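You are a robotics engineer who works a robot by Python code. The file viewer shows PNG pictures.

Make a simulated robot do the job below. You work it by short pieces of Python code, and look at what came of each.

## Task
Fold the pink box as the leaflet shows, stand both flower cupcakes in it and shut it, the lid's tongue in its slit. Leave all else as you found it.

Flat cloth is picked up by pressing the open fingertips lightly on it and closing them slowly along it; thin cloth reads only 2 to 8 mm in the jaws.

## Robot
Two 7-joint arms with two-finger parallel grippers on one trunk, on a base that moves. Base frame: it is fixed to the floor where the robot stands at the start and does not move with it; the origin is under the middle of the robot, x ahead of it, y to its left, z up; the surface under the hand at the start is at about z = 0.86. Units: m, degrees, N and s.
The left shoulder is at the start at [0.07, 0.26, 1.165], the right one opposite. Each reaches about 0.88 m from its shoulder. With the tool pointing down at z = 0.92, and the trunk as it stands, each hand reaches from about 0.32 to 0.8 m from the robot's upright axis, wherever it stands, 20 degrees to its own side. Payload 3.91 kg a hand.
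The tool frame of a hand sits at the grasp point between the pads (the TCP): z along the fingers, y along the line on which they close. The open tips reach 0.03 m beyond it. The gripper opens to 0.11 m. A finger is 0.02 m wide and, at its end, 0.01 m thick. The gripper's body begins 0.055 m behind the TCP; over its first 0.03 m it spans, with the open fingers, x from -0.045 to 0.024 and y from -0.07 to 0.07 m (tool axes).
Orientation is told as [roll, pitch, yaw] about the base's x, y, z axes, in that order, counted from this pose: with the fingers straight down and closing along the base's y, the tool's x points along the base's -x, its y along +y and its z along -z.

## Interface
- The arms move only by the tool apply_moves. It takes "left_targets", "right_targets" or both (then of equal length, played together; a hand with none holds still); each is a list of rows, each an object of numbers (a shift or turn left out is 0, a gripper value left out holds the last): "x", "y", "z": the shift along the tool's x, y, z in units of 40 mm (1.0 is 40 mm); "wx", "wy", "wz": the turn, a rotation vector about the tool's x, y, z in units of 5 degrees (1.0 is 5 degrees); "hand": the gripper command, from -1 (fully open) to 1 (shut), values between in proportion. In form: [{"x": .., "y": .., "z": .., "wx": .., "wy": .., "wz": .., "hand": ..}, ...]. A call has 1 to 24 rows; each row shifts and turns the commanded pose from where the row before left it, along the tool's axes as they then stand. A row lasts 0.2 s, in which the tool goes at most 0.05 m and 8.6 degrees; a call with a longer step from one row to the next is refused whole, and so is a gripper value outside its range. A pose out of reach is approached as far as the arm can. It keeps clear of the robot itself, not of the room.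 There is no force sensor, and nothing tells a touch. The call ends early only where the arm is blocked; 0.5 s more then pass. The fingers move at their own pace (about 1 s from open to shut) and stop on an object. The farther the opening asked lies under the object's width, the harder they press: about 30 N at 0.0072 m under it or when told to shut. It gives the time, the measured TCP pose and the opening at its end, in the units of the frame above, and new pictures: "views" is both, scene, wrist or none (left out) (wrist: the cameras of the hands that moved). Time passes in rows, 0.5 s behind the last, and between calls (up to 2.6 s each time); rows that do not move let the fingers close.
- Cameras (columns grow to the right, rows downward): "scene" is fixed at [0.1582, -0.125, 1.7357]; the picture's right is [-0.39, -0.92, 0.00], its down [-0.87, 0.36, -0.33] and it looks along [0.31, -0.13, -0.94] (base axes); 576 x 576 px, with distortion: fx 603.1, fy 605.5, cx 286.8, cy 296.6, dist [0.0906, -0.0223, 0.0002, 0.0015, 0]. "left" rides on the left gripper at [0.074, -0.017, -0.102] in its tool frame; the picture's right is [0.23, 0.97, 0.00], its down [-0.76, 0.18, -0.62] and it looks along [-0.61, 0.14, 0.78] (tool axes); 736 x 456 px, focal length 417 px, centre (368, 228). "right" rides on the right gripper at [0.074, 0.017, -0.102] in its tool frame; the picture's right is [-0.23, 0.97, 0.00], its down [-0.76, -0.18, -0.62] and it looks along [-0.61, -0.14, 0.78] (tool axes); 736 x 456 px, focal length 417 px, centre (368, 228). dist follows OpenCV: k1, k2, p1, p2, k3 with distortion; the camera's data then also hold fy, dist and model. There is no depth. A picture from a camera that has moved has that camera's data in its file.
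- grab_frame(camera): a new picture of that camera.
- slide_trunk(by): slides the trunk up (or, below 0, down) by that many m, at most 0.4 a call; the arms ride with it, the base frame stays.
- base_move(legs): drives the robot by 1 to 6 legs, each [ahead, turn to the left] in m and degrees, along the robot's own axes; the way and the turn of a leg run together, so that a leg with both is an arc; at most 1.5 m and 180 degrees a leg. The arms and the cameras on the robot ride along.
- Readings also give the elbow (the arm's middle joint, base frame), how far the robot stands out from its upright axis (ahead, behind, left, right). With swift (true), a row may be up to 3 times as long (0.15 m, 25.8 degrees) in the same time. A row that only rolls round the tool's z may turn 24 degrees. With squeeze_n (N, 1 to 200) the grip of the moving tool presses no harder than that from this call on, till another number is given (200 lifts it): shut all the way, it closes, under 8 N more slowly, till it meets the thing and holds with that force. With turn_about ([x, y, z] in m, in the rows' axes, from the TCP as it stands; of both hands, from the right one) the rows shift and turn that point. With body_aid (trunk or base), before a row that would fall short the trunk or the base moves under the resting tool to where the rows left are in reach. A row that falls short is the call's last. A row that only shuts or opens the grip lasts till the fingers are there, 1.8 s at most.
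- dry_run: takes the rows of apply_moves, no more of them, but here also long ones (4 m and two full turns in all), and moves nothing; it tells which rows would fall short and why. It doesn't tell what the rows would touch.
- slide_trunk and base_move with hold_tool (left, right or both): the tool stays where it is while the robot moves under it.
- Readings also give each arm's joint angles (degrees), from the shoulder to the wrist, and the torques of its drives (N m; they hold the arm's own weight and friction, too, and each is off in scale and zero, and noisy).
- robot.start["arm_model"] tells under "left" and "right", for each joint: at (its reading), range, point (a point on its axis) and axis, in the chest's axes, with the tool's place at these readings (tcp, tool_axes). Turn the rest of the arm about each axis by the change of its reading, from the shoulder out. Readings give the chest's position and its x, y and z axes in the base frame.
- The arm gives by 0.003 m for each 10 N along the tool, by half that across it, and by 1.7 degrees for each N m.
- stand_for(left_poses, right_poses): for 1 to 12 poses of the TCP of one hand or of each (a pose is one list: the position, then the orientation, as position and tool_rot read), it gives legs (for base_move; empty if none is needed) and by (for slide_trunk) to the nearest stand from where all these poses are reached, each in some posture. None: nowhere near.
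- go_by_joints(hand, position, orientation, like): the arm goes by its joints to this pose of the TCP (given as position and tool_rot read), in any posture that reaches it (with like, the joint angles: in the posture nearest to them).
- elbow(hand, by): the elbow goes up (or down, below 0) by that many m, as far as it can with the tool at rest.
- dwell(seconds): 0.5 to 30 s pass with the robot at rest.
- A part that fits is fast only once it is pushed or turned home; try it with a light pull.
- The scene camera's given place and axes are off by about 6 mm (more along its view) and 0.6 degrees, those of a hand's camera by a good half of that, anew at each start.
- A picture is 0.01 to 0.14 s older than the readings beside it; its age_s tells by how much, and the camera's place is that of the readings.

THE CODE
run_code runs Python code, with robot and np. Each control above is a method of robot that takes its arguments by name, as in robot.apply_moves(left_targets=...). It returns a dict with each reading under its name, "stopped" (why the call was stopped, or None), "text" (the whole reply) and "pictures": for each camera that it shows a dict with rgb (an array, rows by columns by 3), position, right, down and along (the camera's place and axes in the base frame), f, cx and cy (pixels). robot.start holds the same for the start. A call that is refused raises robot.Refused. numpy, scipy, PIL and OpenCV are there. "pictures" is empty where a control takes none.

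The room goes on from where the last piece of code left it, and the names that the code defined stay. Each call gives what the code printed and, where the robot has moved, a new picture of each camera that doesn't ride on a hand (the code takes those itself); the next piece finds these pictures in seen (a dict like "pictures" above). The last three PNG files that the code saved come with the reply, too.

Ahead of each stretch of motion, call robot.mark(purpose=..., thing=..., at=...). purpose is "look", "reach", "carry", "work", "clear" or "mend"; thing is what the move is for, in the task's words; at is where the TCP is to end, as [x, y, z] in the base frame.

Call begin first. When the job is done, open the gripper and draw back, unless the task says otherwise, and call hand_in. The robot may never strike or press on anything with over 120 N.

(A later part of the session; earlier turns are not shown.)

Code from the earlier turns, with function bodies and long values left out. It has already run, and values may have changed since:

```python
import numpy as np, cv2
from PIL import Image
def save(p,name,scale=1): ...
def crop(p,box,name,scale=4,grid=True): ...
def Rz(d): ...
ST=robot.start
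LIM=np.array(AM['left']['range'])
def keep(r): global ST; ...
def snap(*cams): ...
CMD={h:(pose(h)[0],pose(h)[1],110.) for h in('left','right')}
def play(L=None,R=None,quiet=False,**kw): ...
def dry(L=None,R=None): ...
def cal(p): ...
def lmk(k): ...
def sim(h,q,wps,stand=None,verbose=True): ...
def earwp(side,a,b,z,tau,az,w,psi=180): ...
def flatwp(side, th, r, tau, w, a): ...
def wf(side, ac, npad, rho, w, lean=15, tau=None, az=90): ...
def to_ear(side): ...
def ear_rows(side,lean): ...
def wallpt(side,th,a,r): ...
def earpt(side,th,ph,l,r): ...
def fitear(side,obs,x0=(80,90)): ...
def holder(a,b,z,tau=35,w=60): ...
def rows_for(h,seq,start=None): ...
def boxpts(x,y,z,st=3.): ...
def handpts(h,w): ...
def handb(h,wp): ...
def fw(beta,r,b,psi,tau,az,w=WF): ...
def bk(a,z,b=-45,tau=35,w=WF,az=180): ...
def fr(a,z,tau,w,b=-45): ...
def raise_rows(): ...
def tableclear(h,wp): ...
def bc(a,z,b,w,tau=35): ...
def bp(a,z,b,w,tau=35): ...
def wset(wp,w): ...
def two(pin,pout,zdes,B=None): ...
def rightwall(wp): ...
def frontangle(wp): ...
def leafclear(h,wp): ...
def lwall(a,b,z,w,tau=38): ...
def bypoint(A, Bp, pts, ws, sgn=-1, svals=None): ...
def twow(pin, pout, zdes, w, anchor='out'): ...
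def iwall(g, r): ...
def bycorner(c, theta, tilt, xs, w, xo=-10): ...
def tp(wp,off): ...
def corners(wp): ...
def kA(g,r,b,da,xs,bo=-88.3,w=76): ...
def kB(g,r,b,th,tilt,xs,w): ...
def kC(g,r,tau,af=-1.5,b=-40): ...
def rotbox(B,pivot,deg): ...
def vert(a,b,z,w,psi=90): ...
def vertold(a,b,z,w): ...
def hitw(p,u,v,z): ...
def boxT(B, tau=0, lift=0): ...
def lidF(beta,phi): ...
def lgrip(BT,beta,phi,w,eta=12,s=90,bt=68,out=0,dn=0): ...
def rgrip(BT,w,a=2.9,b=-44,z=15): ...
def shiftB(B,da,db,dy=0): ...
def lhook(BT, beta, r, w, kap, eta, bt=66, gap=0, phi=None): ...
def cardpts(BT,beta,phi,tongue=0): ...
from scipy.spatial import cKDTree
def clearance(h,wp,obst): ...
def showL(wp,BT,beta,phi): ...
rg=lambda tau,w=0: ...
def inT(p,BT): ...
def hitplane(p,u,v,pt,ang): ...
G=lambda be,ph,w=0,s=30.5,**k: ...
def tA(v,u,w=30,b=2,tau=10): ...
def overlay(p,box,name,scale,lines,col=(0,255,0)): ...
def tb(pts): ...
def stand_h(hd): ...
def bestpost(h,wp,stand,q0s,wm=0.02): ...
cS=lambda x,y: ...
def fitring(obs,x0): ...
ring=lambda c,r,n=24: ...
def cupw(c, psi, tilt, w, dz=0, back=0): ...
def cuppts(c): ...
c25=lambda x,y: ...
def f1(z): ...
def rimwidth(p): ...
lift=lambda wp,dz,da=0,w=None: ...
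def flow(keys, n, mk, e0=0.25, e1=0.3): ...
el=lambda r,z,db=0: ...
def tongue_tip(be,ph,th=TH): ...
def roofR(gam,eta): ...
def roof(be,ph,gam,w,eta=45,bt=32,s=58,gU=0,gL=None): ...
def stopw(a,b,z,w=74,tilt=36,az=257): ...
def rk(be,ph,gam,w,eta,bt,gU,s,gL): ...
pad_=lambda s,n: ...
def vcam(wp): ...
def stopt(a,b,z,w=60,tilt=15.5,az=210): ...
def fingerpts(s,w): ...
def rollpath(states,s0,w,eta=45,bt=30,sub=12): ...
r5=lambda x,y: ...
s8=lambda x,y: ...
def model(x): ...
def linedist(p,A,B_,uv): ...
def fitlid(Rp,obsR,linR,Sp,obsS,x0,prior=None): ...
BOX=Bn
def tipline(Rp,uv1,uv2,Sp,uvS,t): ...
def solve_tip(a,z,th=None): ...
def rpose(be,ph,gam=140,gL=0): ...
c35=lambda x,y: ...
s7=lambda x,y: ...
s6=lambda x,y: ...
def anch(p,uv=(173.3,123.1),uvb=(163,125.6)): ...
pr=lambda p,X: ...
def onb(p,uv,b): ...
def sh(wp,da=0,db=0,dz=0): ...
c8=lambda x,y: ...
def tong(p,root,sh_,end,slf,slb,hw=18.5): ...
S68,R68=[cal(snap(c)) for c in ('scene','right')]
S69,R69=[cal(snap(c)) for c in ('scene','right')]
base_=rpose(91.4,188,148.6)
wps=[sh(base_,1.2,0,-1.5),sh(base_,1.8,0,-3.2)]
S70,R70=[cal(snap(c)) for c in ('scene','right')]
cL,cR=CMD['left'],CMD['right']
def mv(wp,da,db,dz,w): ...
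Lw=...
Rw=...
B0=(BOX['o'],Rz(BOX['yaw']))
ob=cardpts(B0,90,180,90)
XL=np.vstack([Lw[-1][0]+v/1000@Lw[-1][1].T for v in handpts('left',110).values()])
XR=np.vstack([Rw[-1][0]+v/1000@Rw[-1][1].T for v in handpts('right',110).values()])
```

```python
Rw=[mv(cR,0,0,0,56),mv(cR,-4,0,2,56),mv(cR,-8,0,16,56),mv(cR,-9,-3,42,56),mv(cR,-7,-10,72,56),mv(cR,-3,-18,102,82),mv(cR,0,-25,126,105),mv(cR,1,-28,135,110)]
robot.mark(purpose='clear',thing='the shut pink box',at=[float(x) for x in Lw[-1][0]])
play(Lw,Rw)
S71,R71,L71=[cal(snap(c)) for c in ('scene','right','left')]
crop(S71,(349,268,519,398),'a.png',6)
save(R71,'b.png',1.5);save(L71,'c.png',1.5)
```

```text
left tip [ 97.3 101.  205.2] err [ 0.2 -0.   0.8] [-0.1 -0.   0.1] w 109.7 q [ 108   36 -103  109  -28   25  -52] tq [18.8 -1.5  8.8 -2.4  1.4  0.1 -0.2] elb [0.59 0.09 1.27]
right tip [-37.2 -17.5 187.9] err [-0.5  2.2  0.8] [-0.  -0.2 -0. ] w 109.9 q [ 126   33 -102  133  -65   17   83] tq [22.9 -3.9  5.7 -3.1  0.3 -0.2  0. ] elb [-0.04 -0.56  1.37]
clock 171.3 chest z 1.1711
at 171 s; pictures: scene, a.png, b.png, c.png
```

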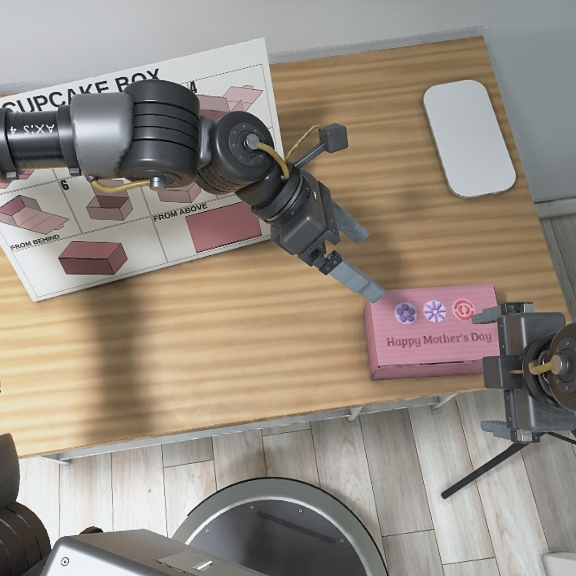

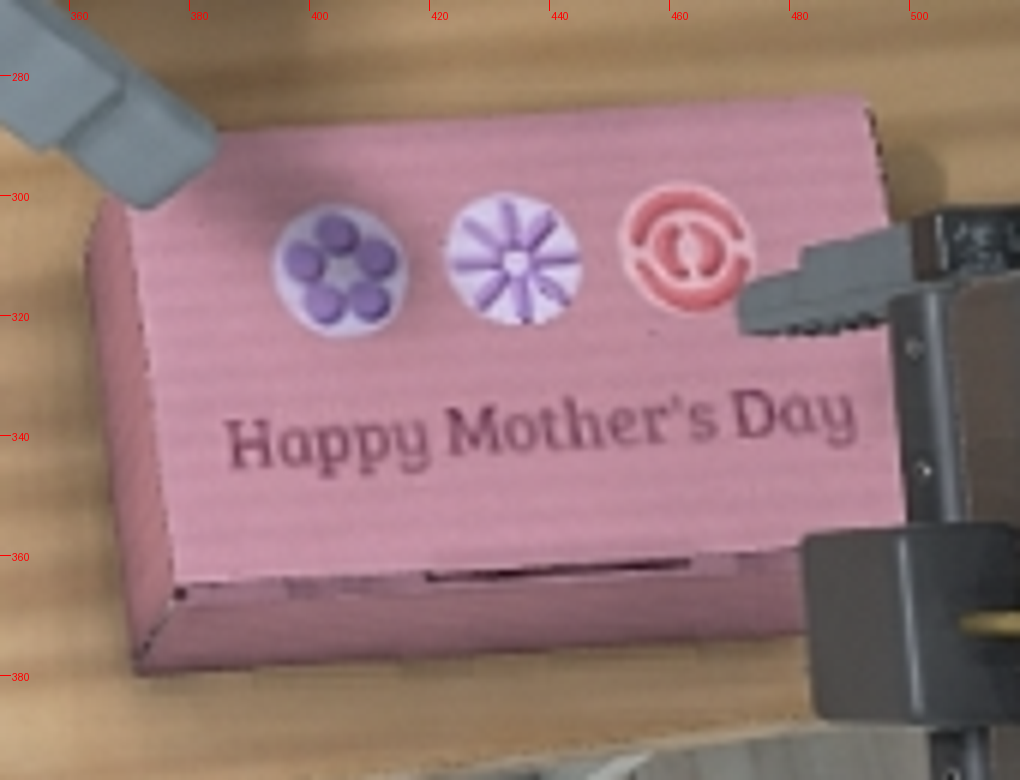

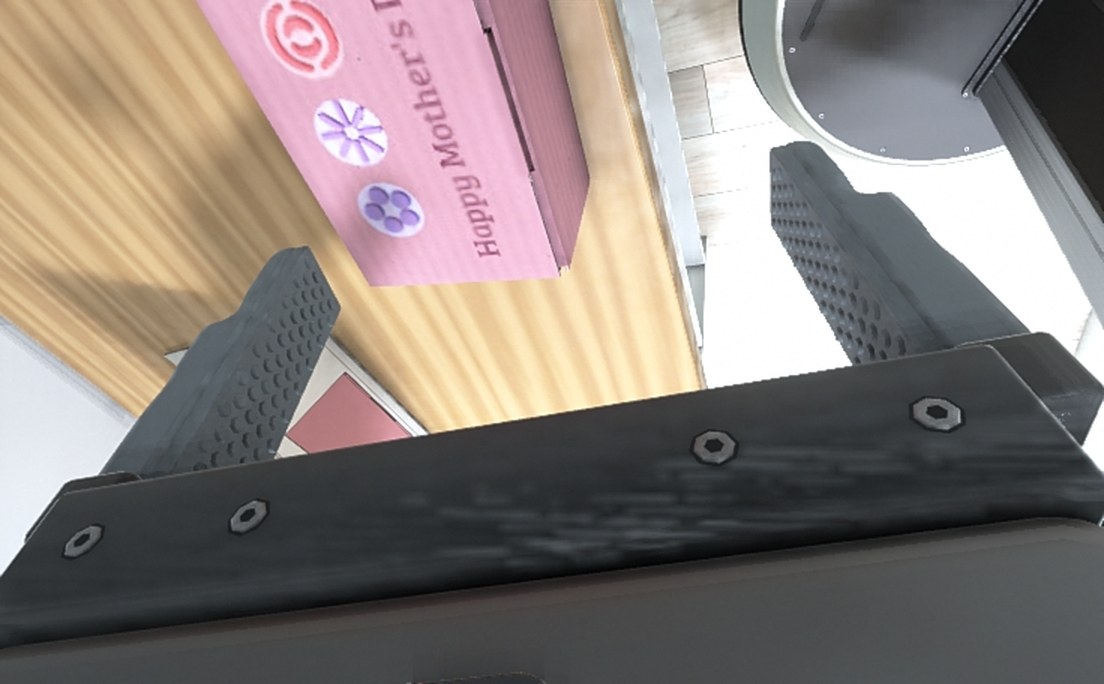

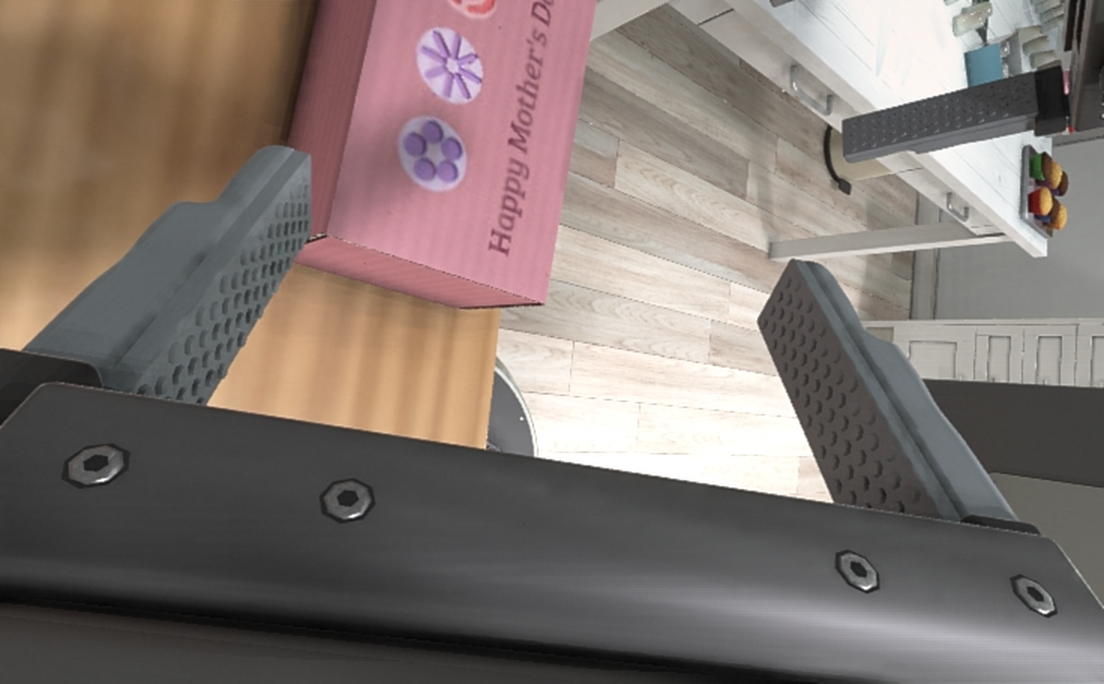

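```python
keep(robot.dwell(seconds=6))
S72,R72,L72=[cal(snap(c)) for c in ('scene','right','left')]
def cr_(p,box,s):
    im=Image.fromarray(np.asarray(p['rgb']).astype('uint8')).crop(box);return im.resize((im.width*s,im.height*s),Image.BICUBIC)
A,Bq=cr_(R71,(300,0,410,195),5),cr_(R72,(300,0,410,195),5)
sheet=Image.new('RGB',(A.width*2+10,A.height));sheet.paste(A,(0,0));sheet.paste(Bq,(A.width+10,0));sheet.save('a.png')
crop(L72,(185,120,385,220),'b.png',6)
save(S72,'c.png',2)
def shift(p,q,box):
    g=lambda z:cv2.cvtColor(np.asarray(z['rgb']).astype('uint8'),cv2.COLOR_RGB2GRAY).astype('float32')[box[1]:box[3],box[0]:box[2]]
    M=np.eye(2,3,dtype='float32');cc,M=cv2.findTransformECC(g(p),g(q),M,cv2.MOTION_TRANSLATION);return np.round(M[:,2],2),round(cc,3)
import cv2
print('lid text, right cam',shift(R71,R72,(280,60,340,175)),'left cam',shift(L71,L72,(320,60,370,175)),'scene',shift(S71,S72,(384,330,470,350)))
print('scene: pressed -> released',shift(S70,S72,(384,333,470,350)))
```

```text
lid text, right cam (array([-0.32,  0.08], dtype=float32), 0.903) left cam (array([ 0.13, -0.08], dtype=float32), 0.977) scene (array([-0.02,  0.01], dtype=float32), 0.999)
scene: pressed -> released (array([ 0.05, -1.04], dtype=float32), 0.935)
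at 177 s; pictures: scene, a.png, b.png, c.png
```

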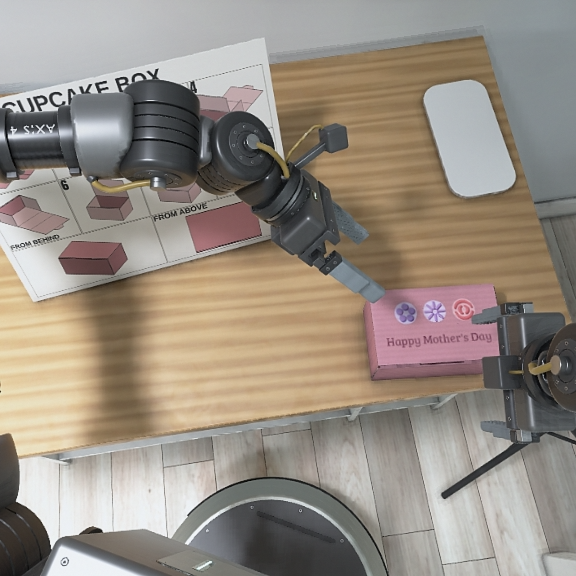

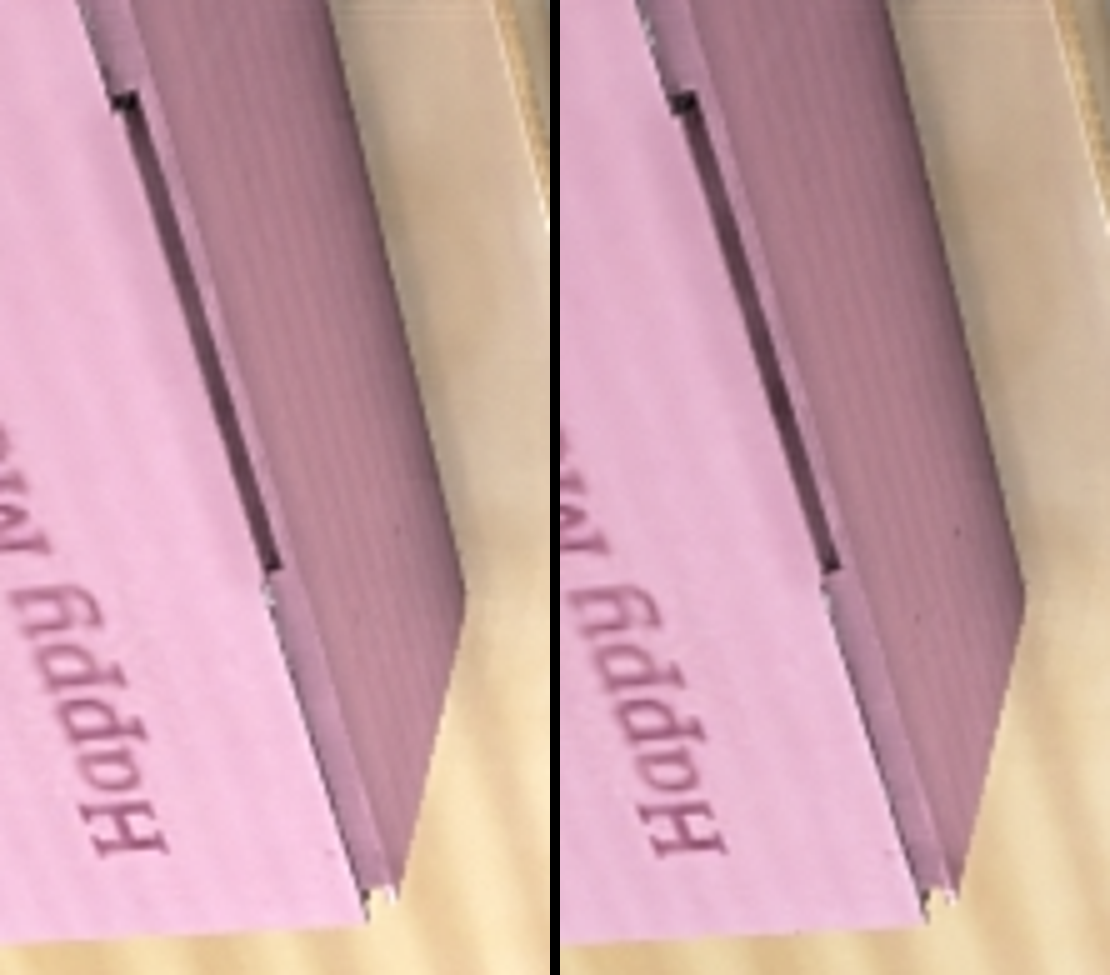

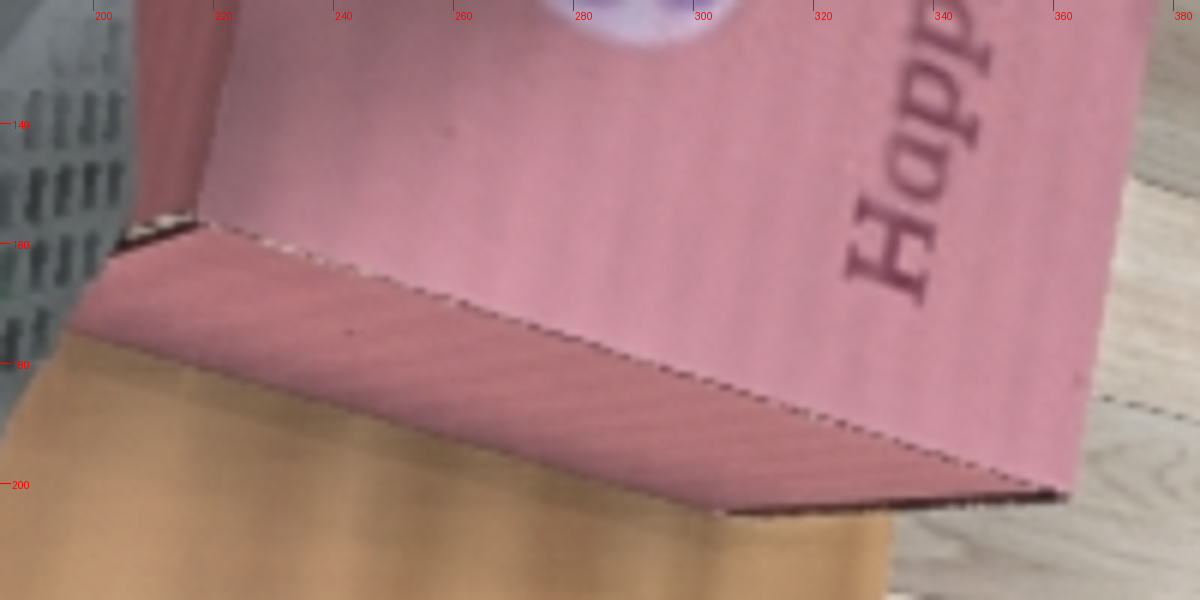

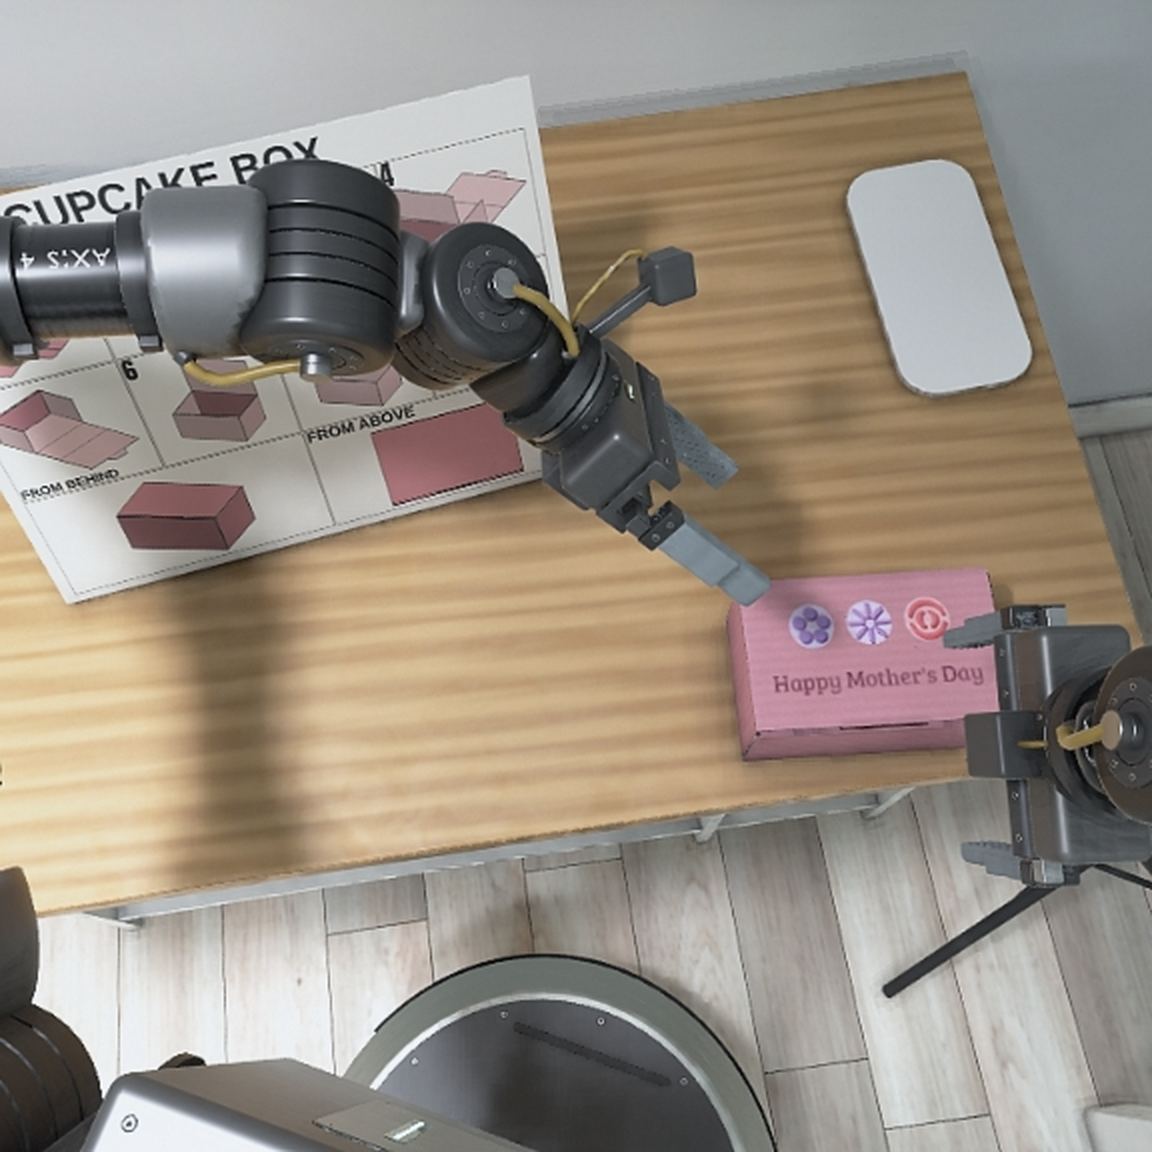

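Request:
hand_in()

```text
Handed in.
```

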